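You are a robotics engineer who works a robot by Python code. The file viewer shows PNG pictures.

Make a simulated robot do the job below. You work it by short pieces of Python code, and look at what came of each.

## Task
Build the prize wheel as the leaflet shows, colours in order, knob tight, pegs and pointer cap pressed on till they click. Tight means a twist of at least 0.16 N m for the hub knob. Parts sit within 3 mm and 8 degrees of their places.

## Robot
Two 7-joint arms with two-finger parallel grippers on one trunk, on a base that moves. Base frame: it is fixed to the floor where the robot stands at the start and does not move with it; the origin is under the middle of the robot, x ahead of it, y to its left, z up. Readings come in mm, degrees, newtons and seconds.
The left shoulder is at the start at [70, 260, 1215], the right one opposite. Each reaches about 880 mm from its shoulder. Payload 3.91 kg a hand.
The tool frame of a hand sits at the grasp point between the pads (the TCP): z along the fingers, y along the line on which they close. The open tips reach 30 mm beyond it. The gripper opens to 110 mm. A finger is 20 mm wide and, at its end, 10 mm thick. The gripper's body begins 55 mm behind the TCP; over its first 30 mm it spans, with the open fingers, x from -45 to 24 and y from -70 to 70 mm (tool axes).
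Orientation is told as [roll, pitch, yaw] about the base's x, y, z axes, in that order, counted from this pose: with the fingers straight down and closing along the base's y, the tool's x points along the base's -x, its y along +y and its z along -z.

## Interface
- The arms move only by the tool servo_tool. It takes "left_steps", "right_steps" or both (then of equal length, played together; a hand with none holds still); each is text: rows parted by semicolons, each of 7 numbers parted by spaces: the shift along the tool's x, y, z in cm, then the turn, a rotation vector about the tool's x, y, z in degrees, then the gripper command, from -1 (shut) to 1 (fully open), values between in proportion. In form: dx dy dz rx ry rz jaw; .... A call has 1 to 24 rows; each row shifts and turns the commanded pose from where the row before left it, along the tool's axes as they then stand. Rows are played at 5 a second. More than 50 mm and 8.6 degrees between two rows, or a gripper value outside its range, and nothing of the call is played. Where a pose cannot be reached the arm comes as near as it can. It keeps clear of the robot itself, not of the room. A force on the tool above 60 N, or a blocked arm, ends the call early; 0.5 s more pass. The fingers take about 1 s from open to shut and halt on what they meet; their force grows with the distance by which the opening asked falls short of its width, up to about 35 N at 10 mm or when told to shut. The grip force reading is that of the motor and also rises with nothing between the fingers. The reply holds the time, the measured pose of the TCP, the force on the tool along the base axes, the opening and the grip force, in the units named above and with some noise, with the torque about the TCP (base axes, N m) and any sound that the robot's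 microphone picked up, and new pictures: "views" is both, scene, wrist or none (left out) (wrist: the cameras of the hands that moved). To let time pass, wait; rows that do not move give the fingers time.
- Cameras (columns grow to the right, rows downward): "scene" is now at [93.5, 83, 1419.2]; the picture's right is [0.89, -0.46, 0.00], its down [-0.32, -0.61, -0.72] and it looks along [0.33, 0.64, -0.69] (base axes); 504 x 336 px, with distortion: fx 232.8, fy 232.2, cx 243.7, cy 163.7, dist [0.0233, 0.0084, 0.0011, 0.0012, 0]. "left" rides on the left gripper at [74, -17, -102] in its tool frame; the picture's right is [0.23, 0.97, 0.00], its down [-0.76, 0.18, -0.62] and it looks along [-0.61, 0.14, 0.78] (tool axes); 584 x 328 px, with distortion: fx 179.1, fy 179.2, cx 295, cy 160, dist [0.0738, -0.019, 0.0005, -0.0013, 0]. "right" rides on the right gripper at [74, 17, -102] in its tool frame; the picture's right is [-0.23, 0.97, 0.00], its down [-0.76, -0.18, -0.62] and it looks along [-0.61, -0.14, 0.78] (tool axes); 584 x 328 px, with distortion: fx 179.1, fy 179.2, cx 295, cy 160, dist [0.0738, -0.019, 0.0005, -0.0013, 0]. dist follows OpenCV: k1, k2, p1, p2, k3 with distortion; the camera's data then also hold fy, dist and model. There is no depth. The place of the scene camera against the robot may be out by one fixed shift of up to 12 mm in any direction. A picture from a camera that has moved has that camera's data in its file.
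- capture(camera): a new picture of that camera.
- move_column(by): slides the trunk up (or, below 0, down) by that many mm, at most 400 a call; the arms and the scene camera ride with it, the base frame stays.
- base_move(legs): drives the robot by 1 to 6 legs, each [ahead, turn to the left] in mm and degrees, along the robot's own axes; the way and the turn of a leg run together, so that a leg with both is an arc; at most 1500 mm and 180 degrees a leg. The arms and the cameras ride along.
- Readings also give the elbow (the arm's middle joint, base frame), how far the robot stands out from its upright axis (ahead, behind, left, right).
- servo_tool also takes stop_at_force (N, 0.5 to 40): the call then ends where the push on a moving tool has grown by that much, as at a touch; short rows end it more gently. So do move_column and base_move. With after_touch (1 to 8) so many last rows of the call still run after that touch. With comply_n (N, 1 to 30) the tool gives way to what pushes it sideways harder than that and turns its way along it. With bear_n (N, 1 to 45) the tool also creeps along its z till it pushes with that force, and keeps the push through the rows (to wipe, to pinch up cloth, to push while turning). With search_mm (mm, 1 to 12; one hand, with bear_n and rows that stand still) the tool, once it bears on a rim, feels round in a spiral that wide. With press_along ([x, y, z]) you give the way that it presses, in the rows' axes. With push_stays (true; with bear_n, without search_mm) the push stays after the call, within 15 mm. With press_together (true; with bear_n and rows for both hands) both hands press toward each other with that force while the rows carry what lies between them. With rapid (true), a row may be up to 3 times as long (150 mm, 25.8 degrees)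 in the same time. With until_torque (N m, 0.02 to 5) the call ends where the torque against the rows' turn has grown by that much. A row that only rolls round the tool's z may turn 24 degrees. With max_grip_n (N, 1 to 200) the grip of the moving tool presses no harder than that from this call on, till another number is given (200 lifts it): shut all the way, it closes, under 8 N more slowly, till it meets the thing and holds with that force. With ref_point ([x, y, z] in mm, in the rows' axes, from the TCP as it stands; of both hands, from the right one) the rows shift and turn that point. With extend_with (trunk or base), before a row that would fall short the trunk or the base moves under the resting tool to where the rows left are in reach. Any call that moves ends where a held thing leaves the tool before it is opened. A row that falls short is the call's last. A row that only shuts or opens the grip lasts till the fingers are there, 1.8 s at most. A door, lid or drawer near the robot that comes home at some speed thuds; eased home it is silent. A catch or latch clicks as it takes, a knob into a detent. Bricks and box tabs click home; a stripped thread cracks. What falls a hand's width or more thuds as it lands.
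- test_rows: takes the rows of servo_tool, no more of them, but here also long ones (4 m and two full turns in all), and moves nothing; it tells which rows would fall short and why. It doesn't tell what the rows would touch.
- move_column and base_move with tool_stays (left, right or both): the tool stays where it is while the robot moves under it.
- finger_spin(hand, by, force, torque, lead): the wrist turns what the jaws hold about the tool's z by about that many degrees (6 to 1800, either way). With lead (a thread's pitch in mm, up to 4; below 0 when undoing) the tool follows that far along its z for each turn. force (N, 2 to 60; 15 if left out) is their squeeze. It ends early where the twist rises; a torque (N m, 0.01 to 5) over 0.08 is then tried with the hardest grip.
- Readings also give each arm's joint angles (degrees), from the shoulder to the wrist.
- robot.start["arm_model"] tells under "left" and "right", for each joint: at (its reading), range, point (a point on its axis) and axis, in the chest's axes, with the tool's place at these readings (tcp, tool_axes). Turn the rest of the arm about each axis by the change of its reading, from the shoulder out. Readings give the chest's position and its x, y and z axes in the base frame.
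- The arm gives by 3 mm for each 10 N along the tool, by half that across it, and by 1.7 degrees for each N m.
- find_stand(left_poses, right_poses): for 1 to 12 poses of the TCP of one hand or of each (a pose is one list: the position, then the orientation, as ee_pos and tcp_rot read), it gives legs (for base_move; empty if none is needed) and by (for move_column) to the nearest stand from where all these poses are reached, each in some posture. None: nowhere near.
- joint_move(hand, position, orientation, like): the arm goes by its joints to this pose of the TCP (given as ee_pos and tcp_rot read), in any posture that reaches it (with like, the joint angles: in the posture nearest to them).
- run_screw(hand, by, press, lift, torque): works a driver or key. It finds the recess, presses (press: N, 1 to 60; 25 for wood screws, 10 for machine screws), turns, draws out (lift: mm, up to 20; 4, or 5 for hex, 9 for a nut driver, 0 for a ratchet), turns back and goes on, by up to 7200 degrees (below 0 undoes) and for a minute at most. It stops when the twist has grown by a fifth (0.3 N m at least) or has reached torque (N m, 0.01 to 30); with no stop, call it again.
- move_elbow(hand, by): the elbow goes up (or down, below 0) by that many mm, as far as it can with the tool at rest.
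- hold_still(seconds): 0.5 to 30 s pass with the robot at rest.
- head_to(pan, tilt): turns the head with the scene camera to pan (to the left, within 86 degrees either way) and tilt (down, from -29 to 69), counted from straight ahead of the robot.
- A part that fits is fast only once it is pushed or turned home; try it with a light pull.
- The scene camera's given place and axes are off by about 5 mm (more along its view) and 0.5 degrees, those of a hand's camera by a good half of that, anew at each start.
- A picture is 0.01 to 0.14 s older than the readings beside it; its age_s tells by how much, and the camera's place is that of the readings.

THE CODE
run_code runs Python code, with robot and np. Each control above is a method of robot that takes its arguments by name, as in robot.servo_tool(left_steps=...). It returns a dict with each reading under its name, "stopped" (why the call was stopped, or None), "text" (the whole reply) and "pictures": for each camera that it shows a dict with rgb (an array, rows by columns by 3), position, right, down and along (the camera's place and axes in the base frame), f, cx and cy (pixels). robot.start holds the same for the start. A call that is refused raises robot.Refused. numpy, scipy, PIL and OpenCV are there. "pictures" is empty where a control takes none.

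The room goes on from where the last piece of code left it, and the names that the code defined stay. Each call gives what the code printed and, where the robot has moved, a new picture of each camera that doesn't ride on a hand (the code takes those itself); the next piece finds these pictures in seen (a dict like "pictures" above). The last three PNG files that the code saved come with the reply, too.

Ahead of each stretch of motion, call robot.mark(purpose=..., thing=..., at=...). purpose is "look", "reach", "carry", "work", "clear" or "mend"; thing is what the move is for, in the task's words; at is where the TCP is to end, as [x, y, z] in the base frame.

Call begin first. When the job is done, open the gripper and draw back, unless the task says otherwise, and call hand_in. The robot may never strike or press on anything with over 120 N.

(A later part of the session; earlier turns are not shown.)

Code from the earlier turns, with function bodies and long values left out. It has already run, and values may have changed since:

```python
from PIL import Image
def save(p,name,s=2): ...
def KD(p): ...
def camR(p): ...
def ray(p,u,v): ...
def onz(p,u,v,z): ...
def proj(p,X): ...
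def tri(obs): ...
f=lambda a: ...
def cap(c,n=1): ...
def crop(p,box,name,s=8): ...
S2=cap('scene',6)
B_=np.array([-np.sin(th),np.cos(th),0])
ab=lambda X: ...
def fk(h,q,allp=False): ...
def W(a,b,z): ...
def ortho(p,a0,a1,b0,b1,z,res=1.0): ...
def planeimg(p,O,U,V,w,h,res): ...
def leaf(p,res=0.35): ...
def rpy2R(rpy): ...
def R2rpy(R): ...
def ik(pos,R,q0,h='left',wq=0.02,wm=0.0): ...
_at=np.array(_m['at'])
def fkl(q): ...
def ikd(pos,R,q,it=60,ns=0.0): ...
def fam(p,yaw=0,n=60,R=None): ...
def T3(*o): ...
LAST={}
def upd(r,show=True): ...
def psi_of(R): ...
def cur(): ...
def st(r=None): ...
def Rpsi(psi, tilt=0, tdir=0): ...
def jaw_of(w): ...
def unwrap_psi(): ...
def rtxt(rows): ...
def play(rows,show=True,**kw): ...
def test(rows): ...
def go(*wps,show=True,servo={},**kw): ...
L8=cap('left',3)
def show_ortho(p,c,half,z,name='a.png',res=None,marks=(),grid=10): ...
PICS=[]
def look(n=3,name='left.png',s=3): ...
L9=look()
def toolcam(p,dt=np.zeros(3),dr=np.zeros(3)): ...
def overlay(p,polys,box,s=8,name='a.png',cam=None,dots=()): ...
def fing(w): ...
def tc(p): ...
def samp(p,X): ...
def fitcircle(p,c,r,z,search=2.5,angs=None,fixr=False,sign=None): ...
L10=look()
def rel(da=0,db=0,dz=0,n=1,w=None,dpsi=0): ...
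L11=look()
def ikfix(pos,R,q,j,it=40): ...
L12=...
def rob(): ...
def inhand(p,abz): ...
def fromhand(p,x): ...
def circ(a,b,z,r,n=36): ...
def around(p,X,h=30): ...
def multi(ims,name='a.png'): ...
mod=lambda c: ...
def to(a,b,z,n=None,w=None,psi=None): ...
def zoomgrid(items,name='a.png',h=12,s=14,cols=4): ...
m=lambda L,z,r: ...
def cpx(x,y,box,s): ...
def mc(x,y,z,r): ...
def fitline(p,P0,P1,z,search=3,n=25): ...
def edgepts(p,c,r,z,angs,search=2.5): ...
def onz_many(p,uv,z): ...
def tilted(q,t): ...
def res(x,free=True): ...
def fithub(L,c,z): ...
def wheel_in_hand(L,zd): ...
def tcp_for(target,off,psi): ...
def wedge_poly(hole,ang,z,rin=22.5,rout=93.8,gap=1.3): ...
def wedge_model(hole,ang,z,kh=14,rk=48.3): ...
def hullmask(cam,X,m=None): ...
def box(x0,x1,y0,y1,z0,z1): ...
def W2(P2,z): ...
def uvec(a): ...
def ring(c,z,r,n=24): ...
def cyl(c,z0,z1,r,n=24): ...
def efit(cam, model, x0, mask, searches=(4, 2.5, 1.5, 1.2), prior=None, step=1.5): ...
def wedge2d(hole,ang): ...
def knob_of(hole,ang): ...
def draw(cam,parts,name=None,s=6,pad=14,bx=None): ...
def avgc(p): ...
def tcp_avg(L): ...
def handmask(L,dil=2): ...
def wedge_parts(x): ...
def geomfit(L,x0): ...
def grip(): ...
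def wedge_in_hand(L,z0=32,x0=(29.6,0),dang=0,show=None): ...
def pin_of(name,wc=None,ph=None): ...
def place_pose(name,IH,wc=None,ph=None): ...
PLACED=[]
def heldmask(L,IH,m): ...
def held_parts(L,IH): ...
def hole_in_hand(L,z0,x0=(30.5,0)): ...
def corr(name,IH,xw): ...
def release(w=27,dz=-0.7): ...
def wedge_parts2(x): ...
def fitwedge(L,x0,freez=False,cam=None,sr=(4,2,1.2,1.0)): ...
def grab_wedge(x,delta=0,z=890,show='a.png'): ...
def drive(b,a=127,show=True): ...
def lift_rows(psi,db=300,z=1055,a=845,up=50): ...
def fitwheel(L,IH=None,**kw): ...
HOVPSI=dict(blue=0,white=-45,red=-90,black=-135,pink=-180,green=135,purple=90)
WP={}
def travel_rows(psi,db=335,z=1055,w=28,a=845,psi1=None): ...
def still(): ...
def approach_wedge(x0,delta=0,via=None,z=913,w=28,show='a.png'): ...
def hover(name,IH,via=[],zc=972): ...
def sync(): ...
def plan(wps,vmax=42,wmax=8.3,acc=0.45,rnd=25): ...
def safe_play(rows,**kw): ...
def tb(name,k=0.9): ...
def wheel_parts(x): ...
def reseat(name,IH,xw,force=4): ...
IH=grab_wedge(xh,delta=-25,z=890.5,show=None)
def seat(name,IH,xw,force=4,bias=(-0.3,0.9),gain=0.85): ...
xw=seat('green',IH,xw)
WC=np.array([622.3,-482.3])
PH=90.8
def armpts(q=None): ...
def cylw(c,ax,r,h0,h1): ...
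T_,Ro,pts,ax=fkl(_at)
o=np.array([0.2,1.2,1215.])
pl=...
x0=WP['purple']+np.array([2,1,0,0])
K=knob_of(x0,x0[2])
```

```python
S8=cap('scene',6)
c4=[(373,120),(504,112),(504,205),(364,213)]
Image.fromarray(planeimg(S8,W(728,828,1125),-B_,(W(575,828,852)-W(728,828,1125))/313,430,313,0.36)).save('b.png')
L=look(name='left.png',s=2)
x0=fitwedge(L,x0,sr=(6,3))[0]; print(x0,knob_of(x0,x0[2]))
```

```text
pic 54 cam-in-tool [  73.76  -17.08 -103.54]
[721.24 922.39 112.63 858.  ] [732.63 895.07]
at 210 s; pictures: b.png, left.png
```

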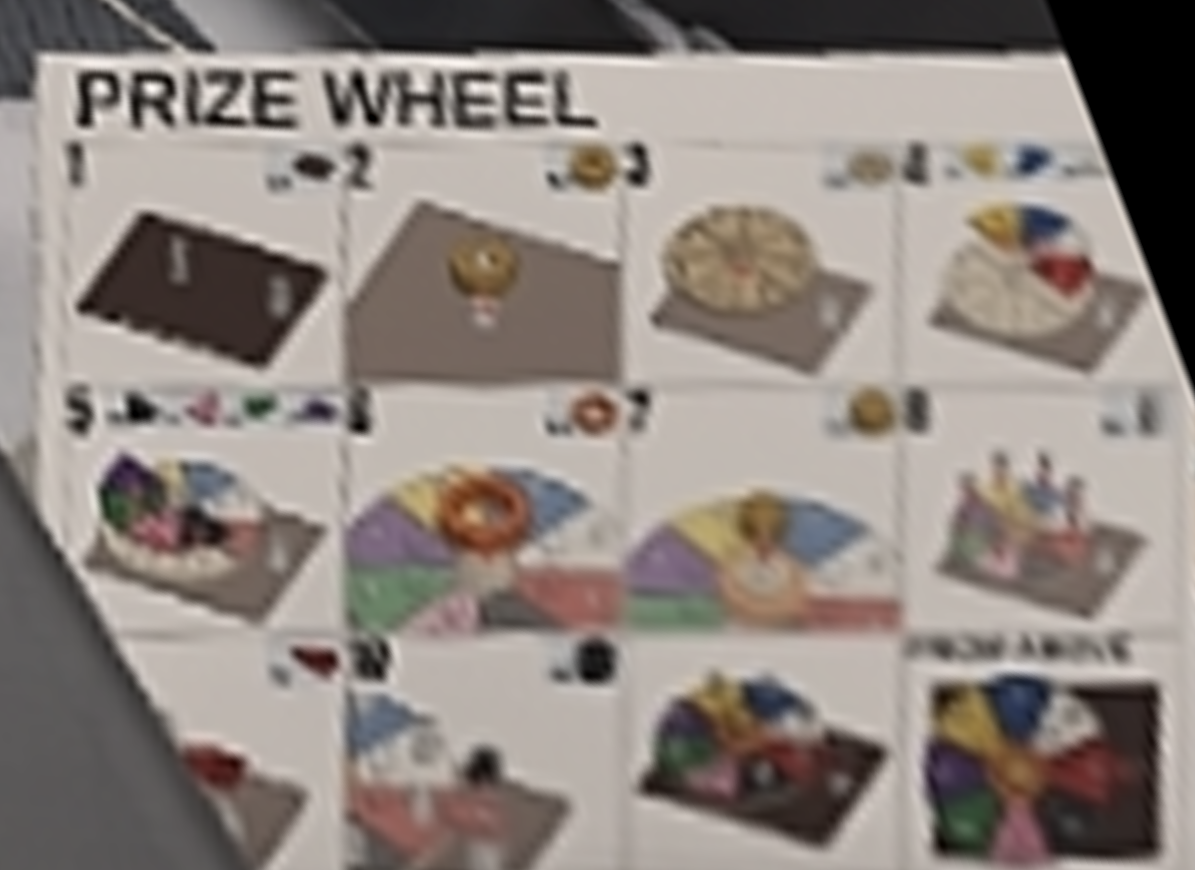

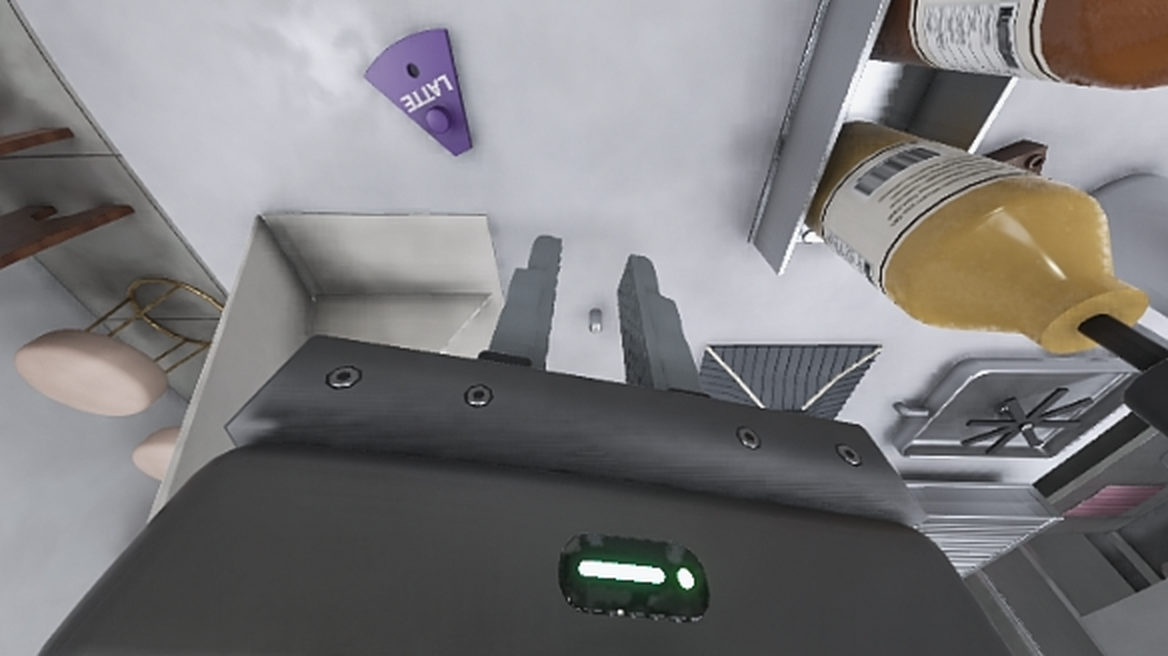

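```python
K=knob_of(x0,x0[2])
xh,L=approach_wedge(x0,delta=-37,via=[dict(p=(790,900,985),r=30),dict(p=(K[0]+3,K[1],945),r=15)])
```

```text
t 212.7 abz [732.08 895.28 911.3 ] psi 75.8 rp [0.1, 0.1] F [-0.4, -0.1, 1.0] M [0.0, -0.01, 0.01] w 27.2 gf 0.1
   q [76.7, 75.9, -111.6, 89.1, -55.6, -2.8, 88.2] elb [ 752.2  1081.43 1310.8 ] base [ 130.76 1261.91 1350.8 ] hd -89.3 stopped: None
    ["left joints allow a turn about the tool's z of: [260.0, -80.0]", 'stops so far: 1']
pic 55 cam-in-tool [  72.46  -16.73 -103.  ]
wedge [720.48 924.26 112.86 858.  ] e 0.15 n 101 knob [731.98 896.99]
at 213 s; pictures: scene, a.png
```

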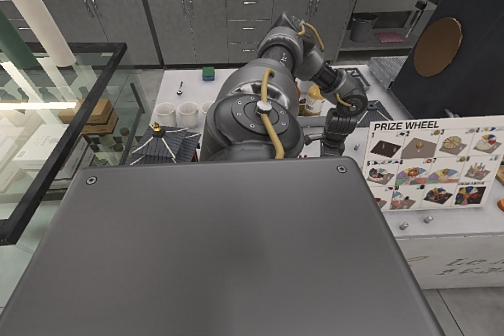

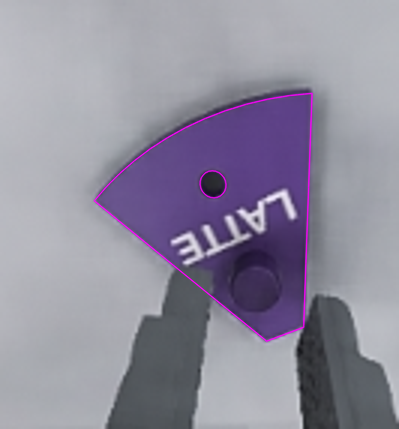

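```python
IH=grab_wedge(xh,delta=-37,z=890.5,show=None)
assert 12<LAST['left_grip_width']<16
T,psi=place_pose('purple',IH); HOVPSI['purple']=54
robot.mark(purpose="carry",thing="purple wedge",at=list(W(T[0],T[1],924)))
c=ab(cur()[0]); a0,b0,h=rob()
safe_play(plan([dict(p=(c[0]+3,c[1],940),r=15),dict(p=(795,900,985),r=30),dict(p=(842,b0-70-330,1055),psi=62)]))
drive(20); sync()
xw=hover('purple',IH)
```

```text
t 214.2 abz [730.67 895.75 892.1 ] psi 75.8 rp [0.0, 0.1] F [-0.4, -0.4, -0.1] M [0.0, 0.02, 0.03] w 13.8 gf 34.9
   q [73.7, 74.5, -112.0, 87.4, -52.4, -2.7, 88.0] elb [ 749.88 1080.24 1302.7 ] base [ 130.85 1261.96 1350.7 ] hd -89.3 stopped: None
    ["left joints allow a turn about the tool's z of: [260.0, -80.0]", 'stops so far: 1']
pic 56 cam-in-tool [  73.21  -15.83 -101.97]
in hand: hole [ 24.65 -17.91  32.93] dang 36.31 e 0.09 n 82
(array([ 24.66, -17.87,  32.93]), np.float64(3.802653736524919))
t 216.3 abz [ 844.85  859.54 1054.4 ] psi 61.9 rp [-0.4, -0.3] F [0.9, 0.2, -0.6] M [-0.01, -0.02, 0.0] w 13.8 gf 34.6
   q [103.0, 74.8, -116.6, 63.7, -78.8, 9.5, 50.4] elb [ 751.58 1072.13 1361.6 ] base [ 131.09 1262.55 1345.7 ] hd -89.3 stopped: None
    ["left joints allow a turn about the tool's z of: [230.0, -120.0]", 'stops so far: 1']
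drive 1243 -1.45 -> a about 127
t 222.7 abz [ 846.77 -387.07 1054.6 ] psi 61.4 rp [-0.2, -0.2] F [0.2, 0.0, 0.6] M [-0.01, 0.0, 0.0] w 13.8 gf 35.2
   q [102.9, 74.8, -116.6, 63.8, -78.7, 9.5, 50.4] elb [ 754.66 -176.35 1361.6 ] base [ 138.13   22.74 1344.8 ] hd -90.0 stopped: None
    ['stops so far: 1']
sync [-0.44  0.59 -0.7 ]
t 224.9 abz [ 619.52 -436.61  944.6 ] psi 54.5 rp [-0.2, -0.3] F [1.5, -0.2, -0.4] M [0.0, 0.01, 0.01] w 13.8 gf 34.7
   q [86.7, 61.4, -114.6, 94.6, -62.3, -3.6, 87.1] elb [ 715.56 -252.21 1319.2 ] base [ 136.45   22.25 1344.4 ] hd -90.0 stopped: None
    ["left joints allow a turn about the tool's z of: [260.0, -90.0]", 'stops so far: 1']
pic 57 cam-in-tool [  72.48  -17.39 -102.82]
hole now (array([ 24.64, -17.91,  32.93]), np.float64(3.842518469497388)) cmd [ 621.49 -435.78]
wheel [ 622.31 -481.05   91.1   886.84] e 0.18 n 236
corr [1.74 2.07] dpsi 0.29 seat z 926.5
at 225 s; pictures: scene, a.png
```

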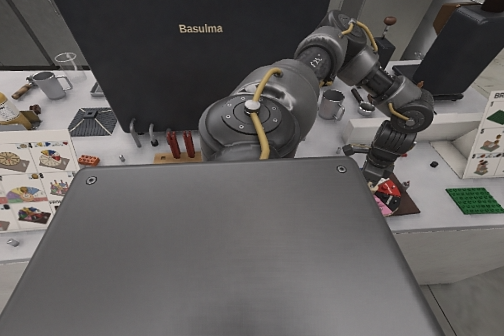

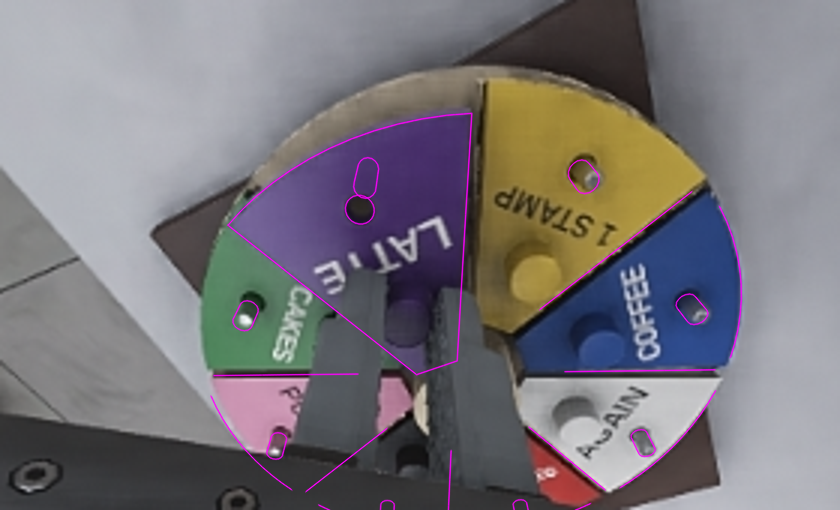

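```python
L=PICS[57]
for z in (884.8,885.6):
    x_=fitwheel(L,IH,show=None,freez=False,x0=np.r_[WC,PH,z]); corr('purple',IH,x_)
_wp2=wheel_parts
def wheel_parts(x): return [p_ for p_ in _wp2(x) if p_[0]=='hull']
x3=fitwheel(L,IH,show=None,x0=np.r_[WC,PH,885.3]); corr('purple',IH,x3)
wheel_parts=_wp2
draw(tc(L),wheel_parts(x3),'a.png',6,bx=(220,45,420,190))
```

```text
wheel [ 623.07 -482.05   90.7   884.8 ] e 0.17 n 228
corr [2.82 1.08] dpsi -0.11 seat z 924.4
wheel [ 622.79 -481.43   90.71  885.6 ] e 0.19 n 228
corr [2.54 1.69] dpsi -0.10 seat z 925.2
wheel [ 623.1  -480.81   90.71  884.17] e 0.33 n 90
corr [2.84 2.31] dpsi -0.10 seat z 923.8
at 225 s; pictures: a.png
```

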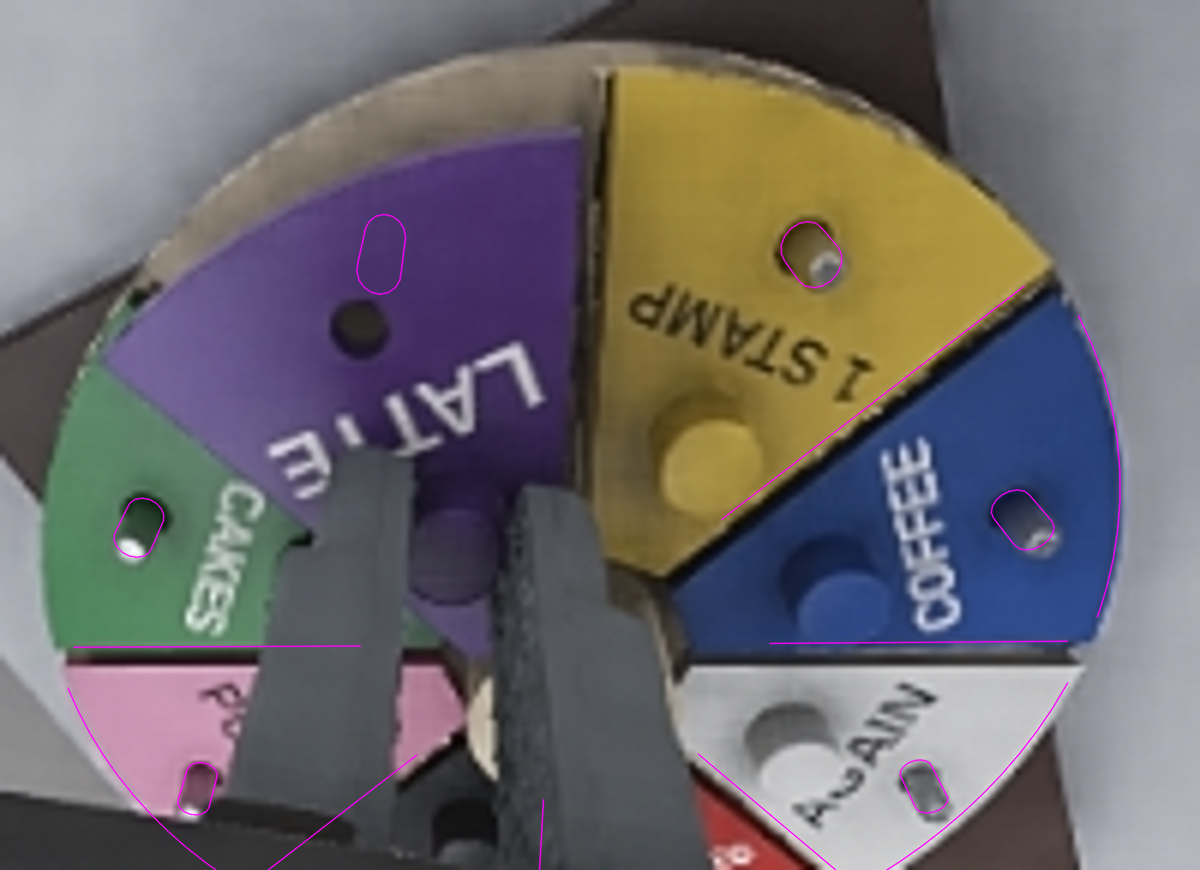

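```python
xw=seat('purple',IH,np.array([622.7,-481.4,90.75,885.4]),bias=(-0.3,0.6))
```

```text
corr [2.41 1.73] dpsi -0.06 seat z 925.0
t 227.0 abz [ 622.26 -435.98  924.8 ] psi 54.4 rp [-0.3, -0.2] F [-0.3, -0.5, 1.3] M [0.04, 0.03, -0.02] w 13.8 gf 35.1
   q [84.0, 60.9, -114.7, 92.5, -60.0, -4.0, 85.6] elb [ 714.57 -252.08 1310.3 ] base [ 136.76   22.31 1344.4 ] hd -90.0 stopped: stopped in row 7 (left hand): the force on the tool changed by as much as was asked; the commanded pose now lies on the row's line, as far along as the tool got
    ["left joints allow a turn about the tool's z of: [260.0, -90.0]", 'stops so far: 1', "stopped in row 7 (left hand): the force on the tool changed by as much as was asked; the commanded pose now lies on the row's line, as far along as the tool got"]
pic 58 cam-in-tool [  74.36  -18.33 -103.37]
wheel [ 621.57 -482.9    91.11  884.65] e 0.15 n 219
asked [1.75 2.07] got [3.88 2.13]
corr [-1.76 -0.41] dpsi 0.40 seat z 924.3
above seat by 0.5
at 227 s; pictures: scene, a.png
```

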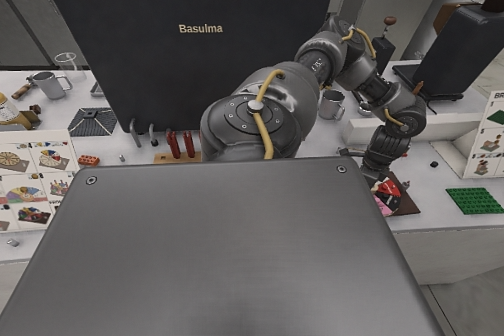

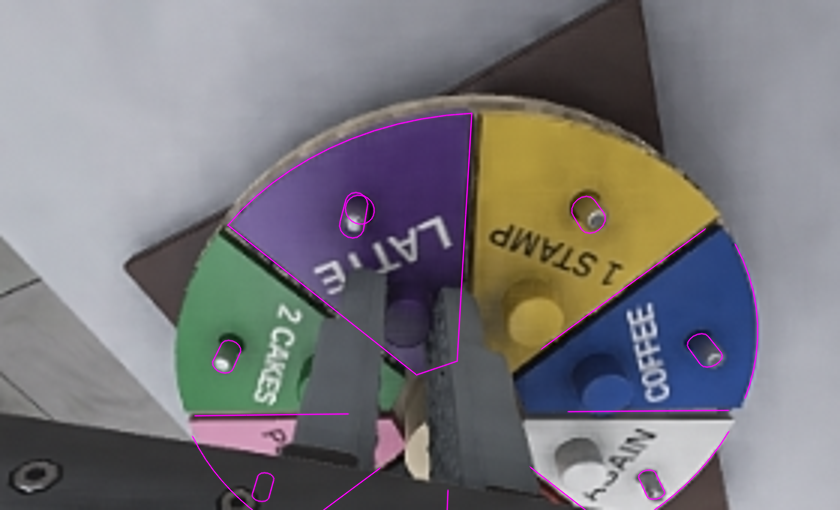

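```python
PLACED.append('purple'); PH=90.9
robot.mark(purpose="clear",thing="purple wedge",at=list(W(622,-436,975)))
release(w=23,dz=-0.6)
robot.mark(purpose="reach",thing="ring",at=list(W(572,335,885)))
c=ab(cur()[0]); a0,b0,h=rob()
safe_play(plan([dict(p=(c[0],c[1],975),r=25),dict(p=(575,b0-70-350,1000),psi=90,w=78)]))
L=look(name=None); xw=fitwheel(L,None,show=None,cam=avgc(L))
multi([show_ortho(avgc(L),(622,-482),105,891.6,None,res=0.25,grid=20),show_ortho(avgc(L12),(572,335),50,862,None,res=0.2)])
```

```text
t 229.4 abz [ 572.43 -397.25 1000.3 ] psi 90.2 rp [0.1, 0.1] F [0.2, -0.7, 0.6] M [-0.03, 0.02, 0.0] w 78.4 gf 0.1
   q [91.8, 64.7, -109.6, 113.1, -73.2, -6.3, 137.6] elb [ 725.53 -234.65 1339.8 ] base [ 137.35   22.07 1343.4 ] hd -90.0 stopped: None
    ["left joints allow a turn about the tool's z of: [310.0, -30.0]", 'stops so far: 1']
pic 59 cam-in-tool [  73.18  -15.76 -102.3 ]
wheel [ 621.45 -481.8    90.59  886.04] e 0.20 n 197
at 229 s; pictures: scene, a.png
```

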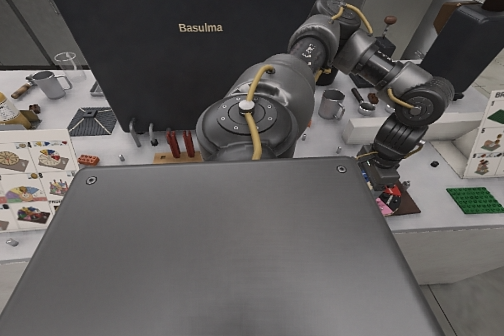

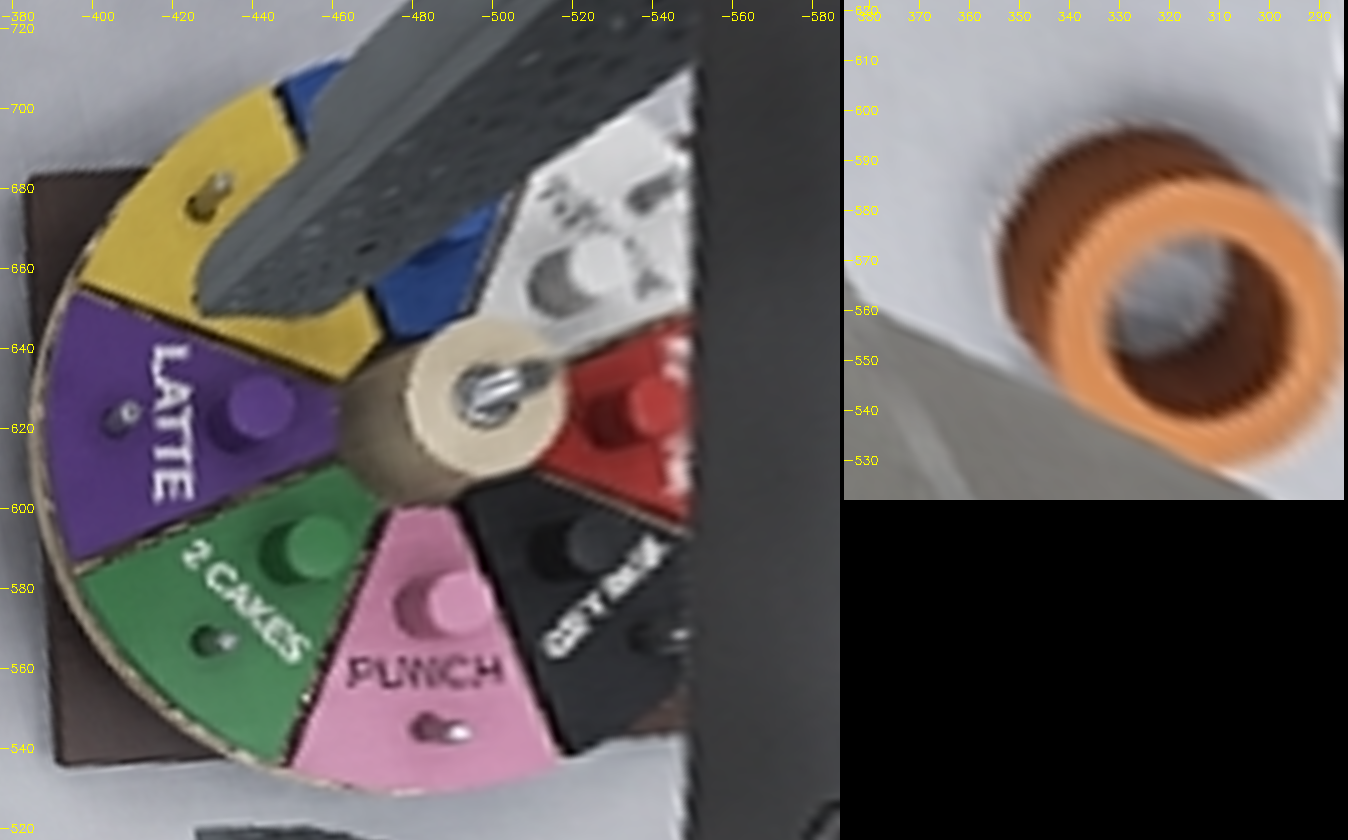

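```python
drive(700); sync()
safe_play(plan([dict(p=(561,316,925),psi=90,w=76)])+still())
L=look(name=None); q=tc(L)
def fitring(q,c,z):
    ps=psi_of(q['tR'])
    o=fitcircle(q,c,29.5,z,4,angs=np.r_[np.arange(ps+125,ps+235,5),np.arange(ps-55,ps+55,5)]); i=fitcircle(q,o,18.8,z,2); return o,i
o,i=fitring(q,(561,316),864); print(o,i)
draw(q,[('loop',ring(i,864,i[2])),('loop',ring(o,864,o[2])),('loop',ring(o,851,o[2]))],'a.png',6,20)
```

```text
drive -678 1.03 -> a about 132
t 233.3 abz [ 576.97  289.75 1000.2 ] psi 91.4 rp [0.2, 0.1] F [-0.3, -0.1, 0.0] M [-0.01, 0.03, 0.0] w 78.4 gf 0.0
   q [91.8, 64.7, -109.6, 113.0, -73.2, -6.2, 137.4] elb [ 725.56  453.83 1339.8 ] base [ 129.92  698.54 1341.4 ] hd -88.5 stopped: None
    ['stops so far: 1']
sync [-0.56 -0.97  0.53]
t 235.5 abz [560.15 315.51 925.3 ] psi 89.9 rp [0.2, -0.1] F [0.1, 0.3, 0.4] M [0.0, -0.01, -0.02] w 78.4 gf 0.1
   q [80.4, 62.8, -111.3, 112.2, -63.5, -15.1, 135.3] elb [ 717.96  447.14 1298.2 ] base [ 129.92  701.18 1342.8 ] hd -88.5 stopped: None
    ["left joints allow a turn about the tool's z of: [310.0, -30.0]", 'stops so far: 1']
pic 60 cam-in-tool [  73.86  -16.83 -102.69]
[561.39 318.19  30.47   0.37] [561.83 316.56  18.47   0.08]
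at 236 s; pictures: scene, a.png
```

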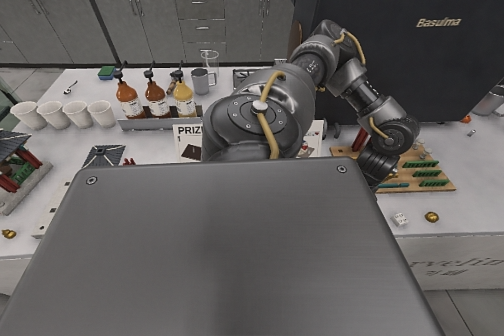

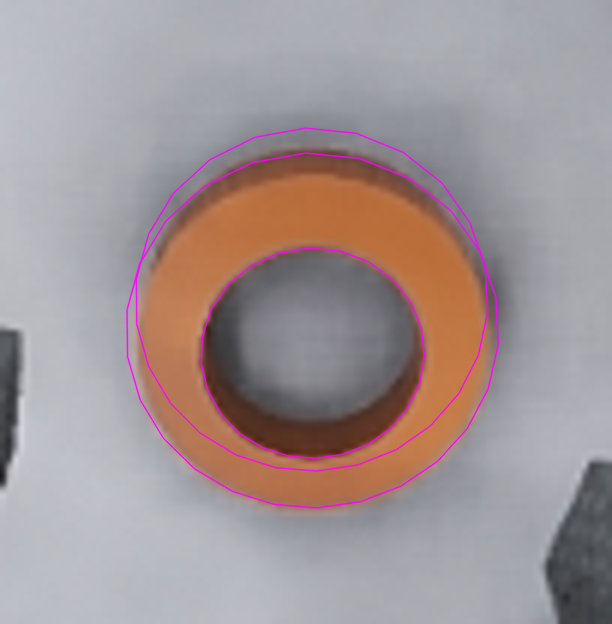

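```python
for z in (861,863,865): print(z,fitcircle(q,(561.8,316.6+(z-864)*.45),18.6,z,1.5),fitcircle(q,(561.8,316.6+(z-864)*.45),29,z,1.5,angs=np.r_[np.arange(200,340,5),np.arange(50,130,5)]))
print('bottom',fitcircle(q,(561.8,316.6),18.6,850.7,2,angs=np.arange(225,315,4),fixr=True),fitcircle(q,(561.8,316.6),29.1,850.7,1.5,angs=np.arange(55,125,4),fixr=True))
```

```text
861 [562.18 315.2   18.8    0.09] [562.22 315.19  29.58   0.1 ]
863 [561.94 316.11  18.58   0.1 ] [562.   316.12  29.22   0.1 ]
865 [561.71 317.02  18.36   0.09] [561.76 317.03  28.88   0.1 ]
bottom [561.93 316.91  18.6    0.09] [561.87 316.52  29.1    0.1 ]
at 236 s; pictures: none, as the robot has not moved
```

```python
play(plan([dict(p=(561.8,316.7,887.5),psi=90,w=70)])+grip())
L=look(name=None)
def ring_in_hand(L,zt):
    q=tc(L); c=fromhand(L,(0,0,zt)); i=fitcircle(q,c,18.45,c[2],3); return inhand(L,(i[0],i[1],c[2])),i[2:]
zt=ab(tcp_avg(L))[2]-864.4; RH,rr=ring_in_hand(L,zt); print(RH,rr)
assert 54<LAST['left_grip_width']<60
robot.mark(purpose="carry",thing="ring",at=list(W(622,-482,929)))
c=ab(cur()[0]); a0,b0,h=rob()
safe_play(plan([dict(p=(c[0],c[1],950),r=30),dict(p=(590,b0-70-365,990),psi=72)]))
drive(10); sync()
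L=look(name=None); print(ring_in_hand(L,zt)); xw=fitwheel(L,None,show='a.png')
```

```text
t 237.7 abz [562.62 319.89 884.9 ] psi 89.9 rp [0.0, 0.1] F [-0.2, -0.2, 0.7] M [-0.04, 0.01, -0.01] w 56.9 gf 34.4
   q [75.6, 61.2, -113.5, 107.4, -56.9, -16.8, 131.3] elb [ 714.5  448.4 1281.5] base [ 130.3   700.71 1342.3 ] hd -88.5 stopped: None
    ["left joints allow a turn about the tool's z of: [310.0, -40.0]", 'stops so far: 1']
pic 61 cam-in-tool [  73.18  -16.37 -102.67]
[-2.92 -0.13 20.83] [18.48  0.08]
t 239.4 abz [590.74 264.69 993.6 ] psi 72.2 rp [0.0, 0.2] F [0.3, -0.3, -0.5] M [-0.03, 0.01, -0.04] w 56.9 gf 34.6
   q [92.2, 62.5, -111.1, 105.4, -71.4, -4.0, 113.0] elb [ 718.47  442.37 1335.3 ] base [ 129.9  700.6 1341.6] hd -88.5 stopped: None
    ["left joints allow a turn about the tool's z of: [290.0, -60.0]", 'stops so far: 1']
drive 691 -2.28 -> a about 132
t 243.1 abz [ 565.85 -460.53  992.5 ] psi 69.3 rp [0.0, 0.4] F [0.3, -0.5, -1.4] M [0.04, 0.02, 0.0] w 56.9 gf 34.6
   q [92.2, 62.5, -111.2, 105.4, -71.4, -4.0, 113.1] elb [ 700.35 -286.72 1335.7 ] base [ 127.76   -1.24 1341.2 ] hd -91.7 stopped: None
    ['stops so far: 1']
sync [-0.61 -1.31  0.49]
pic 62 cam-in-tool [  73.12  -17.24 -102.97]
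(array([-2.92, -0.11, 20.82]), array([18.47,  0.12]))
wheel [ 623.99 -482.64   90.46  883.67] e 0.14 n 423
at 243 s; pictures: scene, a.png
```

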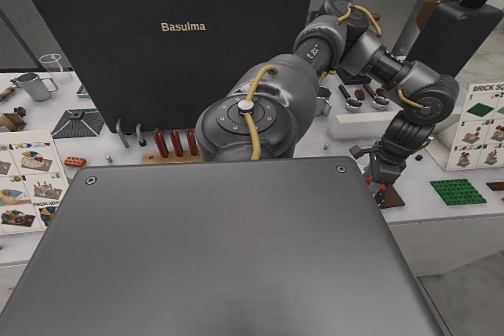

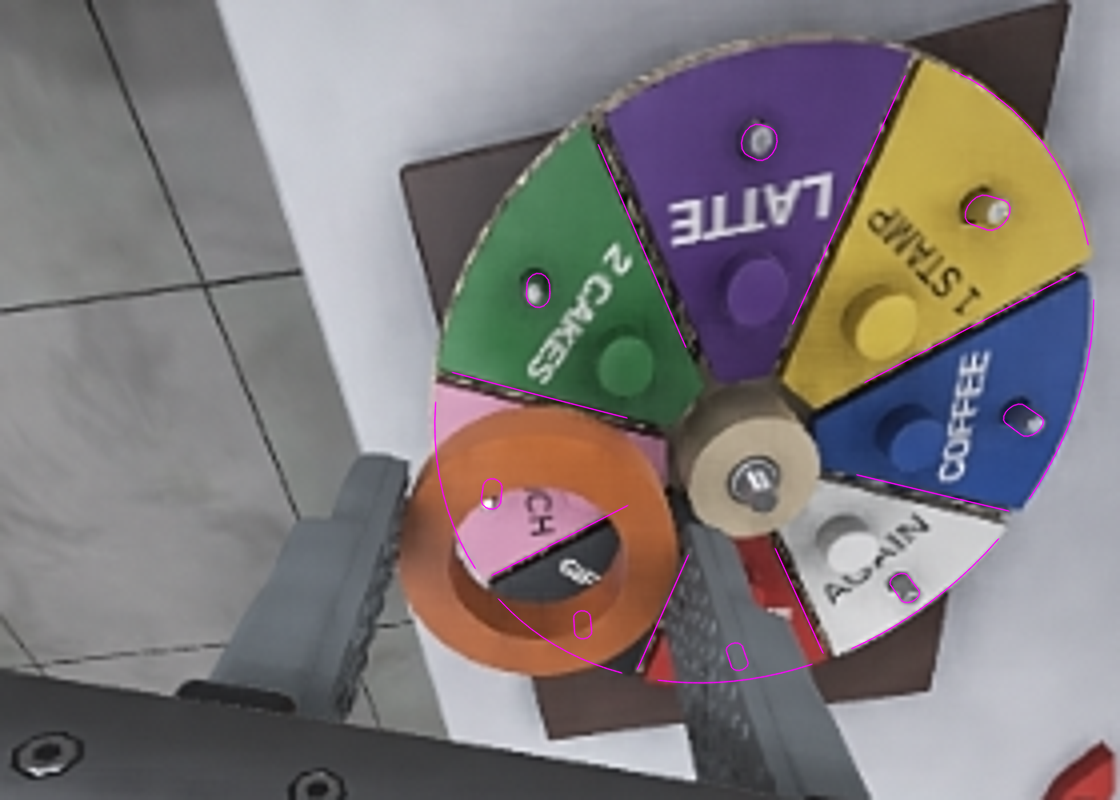

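```python
T=tcp_for((623.0,-482.2),RH,69)
safe_play(plan([dict(p=(T[0],T[1],980),psi=69,r=20),dict(p=(T[0],T[1],950))])+still())
L=look(name=None); q=tc(L); print(ring_in_hand(L,20.8))
def ringmask(L):
    c=fromhand(L,RH); m=hullmask(tc(L),cyl(c,c[2]-14,c[2],30)); return m
_hm=handmask
def handmask(L,dil=2): return _hm(L,dil)|ringmask(L)
xw=fitwheel(L,None,show=None); handmask=_hm
hub=fitcircle(q,xw[:2],18,xw[3]+25,2,angs=np.arange(215,285,4),fixr=True); print('hub',hub)
c=fromhand(L,RH); print('ring',c,'corr',xw[:2]-c[:2])
draw(q,[('loop',ring(xw[:2],xw[3]+25,18)),('loop',ring(xw[:2],xw[3]+25,7.4)),('loop',ring(xw[:2],xw[3]+39,3)),('loop',ring(c,c[2],18.45)),('loop',ring(c,c[2]-14,18.45))],'a.png',9,22)
```

```text
t 245.4 abz [ 621.77 -478.49  951.  ] psi 68.9 rp [-0.2, -0.2] F [0.8, -0.4, -0.5] M [-0.01, -0.01, -0.02] w 56.9 gf 35.5
   q [86.5, 62.9, -111.8, 90.7, -64.8, -1.9, 98.2] elb [ 704.15 -283.89 1317.1 ] base [ 128.24    0.98 1341.5 ] hd -91.6 stopped: None
    ["left joints allow a turn about the tool's z of: [280.0, -70.0]", 'stops so far: 1']
pic 63 cam-in-tool [  72.36  -16.88 -102.99]
(array([-2.92, -0.16, 20.81]), array([18.51,  0.08]))
wheel [ 621.96 -480.91   90.37  883.66] e 0.12 n 476
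hub [ 621.75 -481.48   18.      0.07]
ring [ 620.5  -481.22  930.18] corr [1.46 0.31]
at 245 s; pictures: scene, a.png
```

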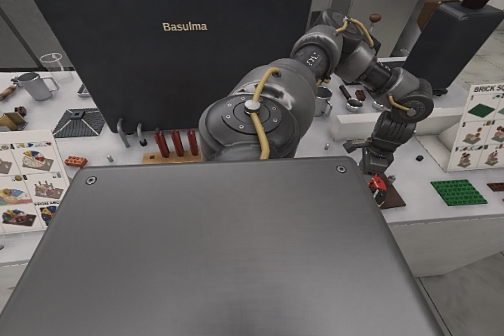

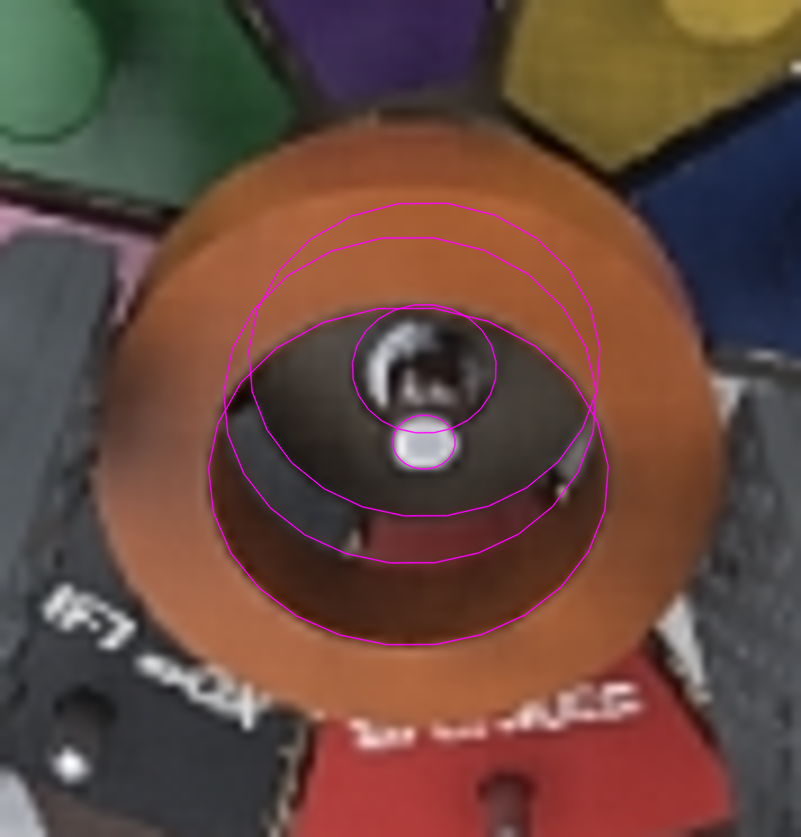

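```python
r=play(rel(0.9,0.5,-2,1)+rel(0,0,-16,5),stop_at_force=4)
L=look(name=None); q=tc(L)
def handmask(L,dil=2): return _hm(L,dil)|ringmask(L)
xw=fitwheel(L,None,show=None,x0=xw); handmask=_hm
c=fromhand(L,RH); print('ring',c,'corr',xw[:2]-c[:2],'ring bottom over wedges %.1f'%(c[2]-14-xw[3]-6.7))
multi([overlay(L,[],(240,90,350,200),6,None)])
```

```text
t 246.8 abz [ 624.59 -477.59  944.4 ] psi 68.9 rp [-0.2, -0.3] F [0.3, -0.2, 0.5] M [-0.04, -0.02, 0.04] w 56.9 gf 34.9
   q [85.5, 63.0, -111.7, 90.2, -63.9, -2.1, 97.6] elb [ 704.77 -281.94 1313.8 ] base [ 128.31    1.25 1341.5 ] hd -91.6 stopped: stopped in row 5 (left hand): the force on the tool changed by as much as was asked; the commanded pose now lies on the row's line, as far along as the tool got
    ["left joints allow a turn about the tool's z of: [270.0, -70.0]", 'stops so far: 1', "stopped in row 5 (left hand): the force on the tool changed by as much as was asked; the commanded pose now lies on the row's line, as far along as the tool got"]
pic 64 cam-in-tool [  73.42  -16.5  -103.43]
wheel [ 622.6  -481.54   90.39  883.28] e 0.11 n 469
ring [ 623.31 -480.35  923.59] corr [-0.71 -1.19] ring bottom over wedges 19.6
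at 247 s; pictures: scene, a.png
```

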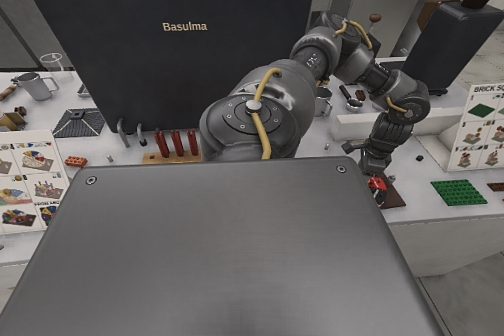

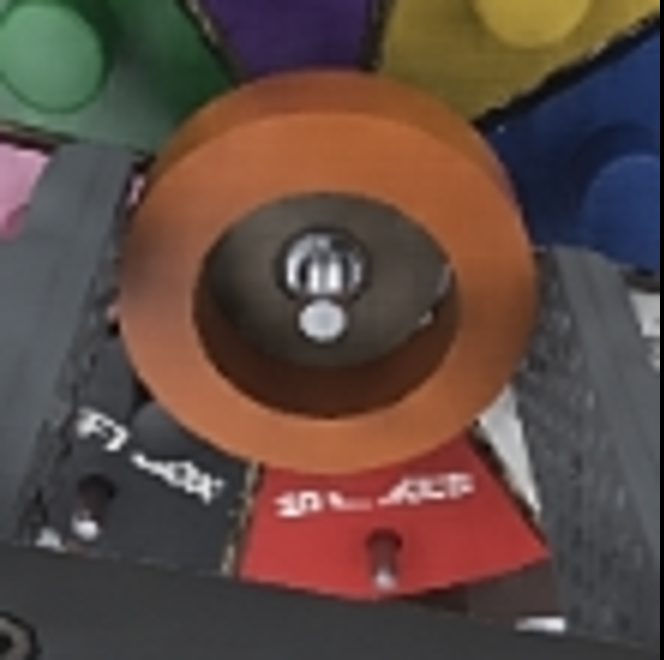

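```python
r=play(rel(-0.9,-1.0,0,1)+rel(0,0,-12,4),stop_at_force=5)
L=look(name=None); q=tc(L)
def handmask(L,dil=2): return _hm(L,dil)|ringmask(L)
xw=fitwheel(L,None,show=None,x0=xw); handmask=_hm
c=fromhand(L,RH); print('ring',c,'corr',xw[:2]-c[:2],'ring bottom over wedges %.1f'%(c[2]-14-xw[3]-6.7))
multi([overlay(L,[],(240,90,350,200),6,None)])
```

```text
t 248.3 abz [ 624.29 -478.68  934.4 ] psi 68.9 rp [0.1, -0.2] F [0.3, 0.9, 2.0] M [0.06, -0.05, -0.04] w 56.9 gf 35.0
   q [83.7, 62.1, -111.8, 88.7, -62.4, -2.5, 97.1] elb [ 699.47 -284.35 1305.4 ] base [ 128.05    0.3  1341.8 ] hd -91.6 stopped: None
    ["left joints allow a turn about the tool's z of: [270.0, -80.0]", 'stops so far: 1']
pic 65 cam-in-tool [  72.66  -16.23 -100.98]
wheel [ 623.06 -480.93   90.45  885.67] e 0.11 n 469
ring [ 623.12 -481.44  913.58] corr [-0.06  0.51] ring bottom over wedges 7.2
at 248 s; pictures: scene, a.png
```

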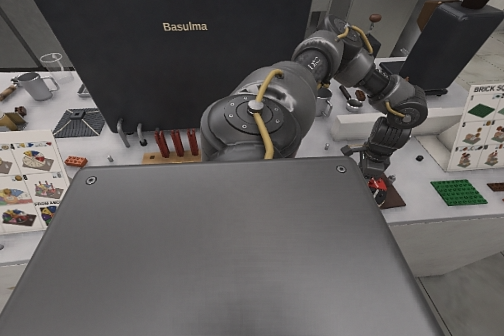

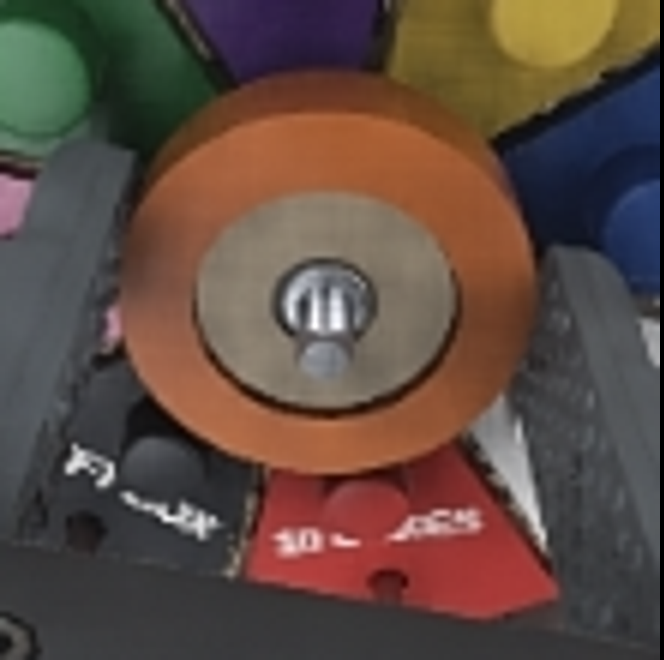

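```python
robot.mark(purpose="clear",thing="ring",at=list(W(624,-479,975)))
play(rel(0,0,0.8,1,w=63))
robot.mark(purpose="reach",thing="hub knob",at=list(W(548,38,885)))
c=ab(cur()[0]); a0,b0,h=rob()
safe_play(plan([dict(p=(c[0],c[1],975),r=25),dict(p=(562,b0-70-340,985),psi=90,w=55)]))
L=look(name=None); q=avgc(L); xw=fitwheel(L,None,show=None,cam=q)
draw(q,[('loop',ring(xw[:2],xw[3]+25,18)),('loop',ring(xw[:2],xw[3]+20.7,29)),('loop',ring(xw[:2],xw[3]+6.7,29))],'a.png',7,35)
```

```text
t 248.8 abz [ 622.58 -480.33  932.3 ] psi 68.9 rp [0.3, -0.2] F [0.3, -0.1, 1.5] M [0.05, -0.07, -0.02] w 62.8 gf 0.2
   q [83.7, 62.0, -111.7, 88.9, -62.5, -2.8, 97.4] elb [ 699.47 -284.35 1305.4 ] base [ 127.92    0.11 1341.7 ] hd -91.6 stopped: None
    ["left joints allow a turn about the tool's z of: [280.0, -80.0]", 'stops so far: 1']
t 250.4 abz [ 562.21 -409.67  987.  ] psi 89.9 rp [0.3, 0.0] F [-0.2, -0.7, -0.3] M [0.0, -0.01, 0.0] w 55.6 gf 0.0
   q [88.4, 67.6, -108.5, 115.4, -72.2, -9.1, 138.1] elb [ 719.95 -257.54 1328.2 ] base [ 128.19    0.03 1342.3 ] hd -91.6 stopped: None
    ["left joints allow a turn about the tool's z of: [310.0, -30.0]", 'stops so far: 1']
pic 66 cam-in-tool [  73.21  -17.91 -100.7 ]
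wheel [ 623.27 -482.08   89.93  885.51] e 0.16 n 251
at 250 s; pictures: scene, a.png
```

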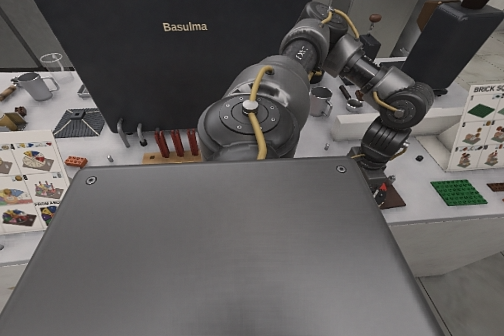

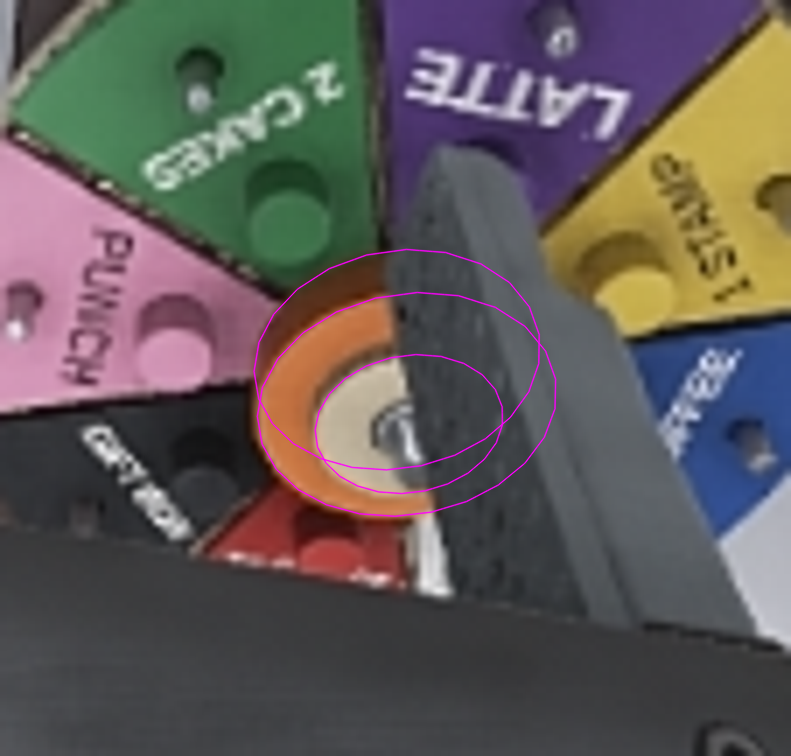

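```python
WC=np.array([622.7,-481.8]); PH=90.1; ZD=884.8
drive(425); sync()
LK0=look(name=None)
safe_play(plan([dict(p=(548,38,930),psi=90,w=55)])+still())
LK1=look(name=None)
multi([overlay(avgc(L),[],around(avgc(L),W(548,38,862),35),9,None) for L in (LK0,LK1)])
multi([show_ortho(avgc(L),(548,38),35,865,None,res=0.14) for L in (LK0,LK1)],'b.png')
```

```text
drive -425 2.63 -> a about 131
t 253.1 abz [582.25  23.91 984.9 ] psi 92.2 rp [0.1, 0.2] F [0.4, -0.2, -0.5] M [-0.01, 0.01, -0.02] w 55.6 gf 0.2
   q [88.3, 67.7, -108.5, 115.3, -72.1, -9.1, 137.9] elb [ 734.46  186.24 1326.  ] base [ 133.    415.62 1342.5 ] hd -89.5 stopped: None
    ['stops so far: 1']
sync [-0.78 -1.11 -0.93]
pic 67 cam-in-tool [  73.24  -17.47 -102.49]
t 255.0 abz [548.87  41.6  930.9 ] psi 90.1 rp [0.0, -0.2] F [0.4, -0.2, -0.4] M [0.02, 0.01, 0.03] w 55.6 gf 0.0
   q [79.8, 63.6, -109.9, 116.3, -65.3, -16.9, 139.3] elb [ 721.35  167.14 1296.  ] base [ 131.8   418.15 1341.7 ] hd -89.5 stopped: None
    ["left joints allow a turn about the tool's z of: [310.0, -30.0]", 'stops so far: 1']
pic 68 cam-in-tool [  73.33  -17.85 -103.36]
at 255 s; pictures: scene, a.png, b.png
```

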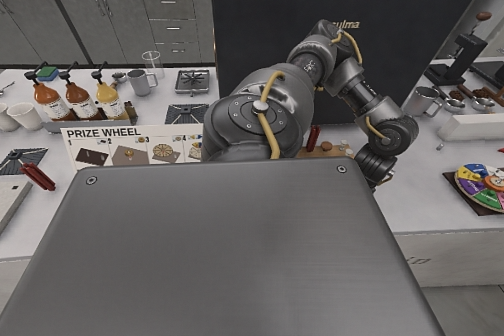

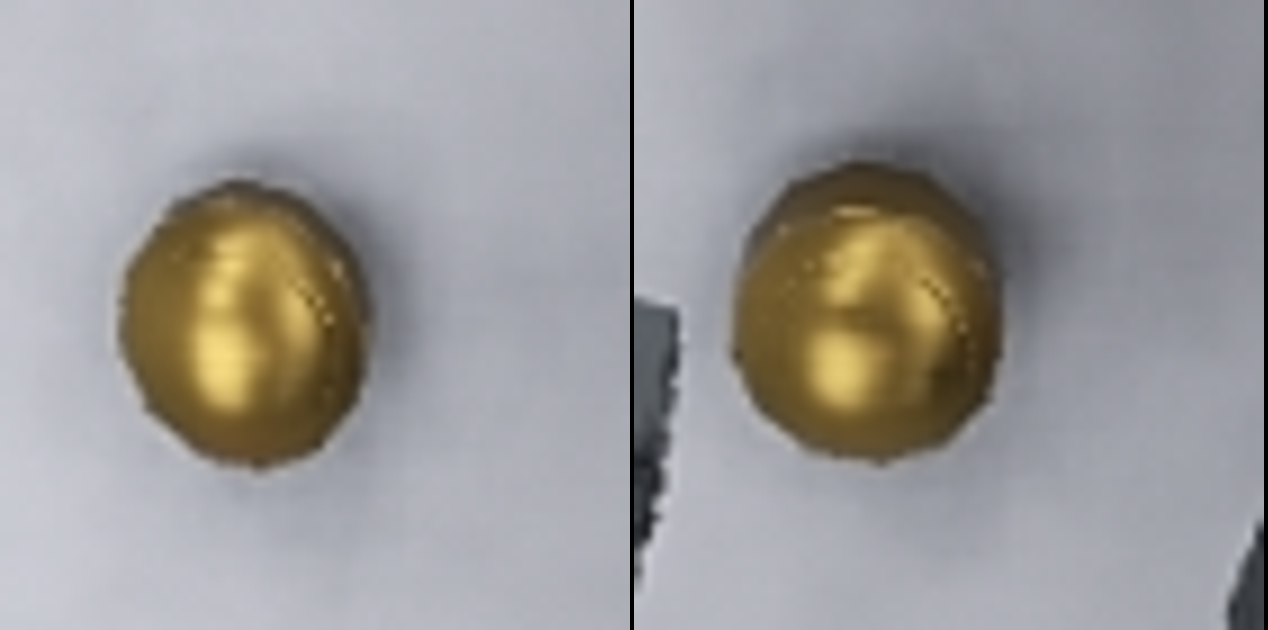

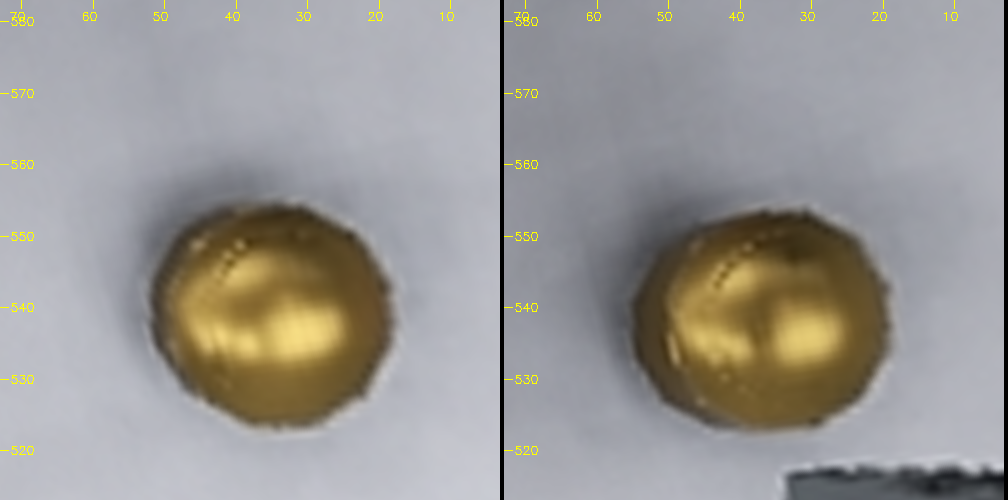

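```python
for L in (LK0,LK1):
    x,e,n=efit(avgc(L),lambda x:[('hull',cyl(x[:2],851,x[3],x[2],36))],(538.5,36,15,868),handmask(L),searches=(4,2,1.5,1)); print(x,e,n)
xk,e,n=efit(tc(LK1),lambda x:[('hull',cyl(x[:2],851,x[3],x[2],36))],(538.5,36,15,868),handmask(LK1),searches=(4,2,1.5,1)); print(xk)
multi([draw(tc(LK1),[('loop',ring(xk,851,xk[2])),('loop',ring(xk,xk[3],xk[2]))],None,10,8),draw(avgc(PICS[33]),[('loop',ring(xk,851,xk[2])),('loop',ring(xk,xk[3],xk[2]))],None,10,12),draw(avgc(PICS[35]),[('loop',ring(xk,851,xk[2])),('loop',ring(xk,xk[3],xk[2]))],None,10,12)])
```

```text
[538.59  33.65  15.66 864.77] 0.09287426177647912 70
[538.19  34.22  15.8  863.96] 0.09753290481470892 80
[538.13  34.84  15.73 863.96]
at 255 s; pictures: a.png
```

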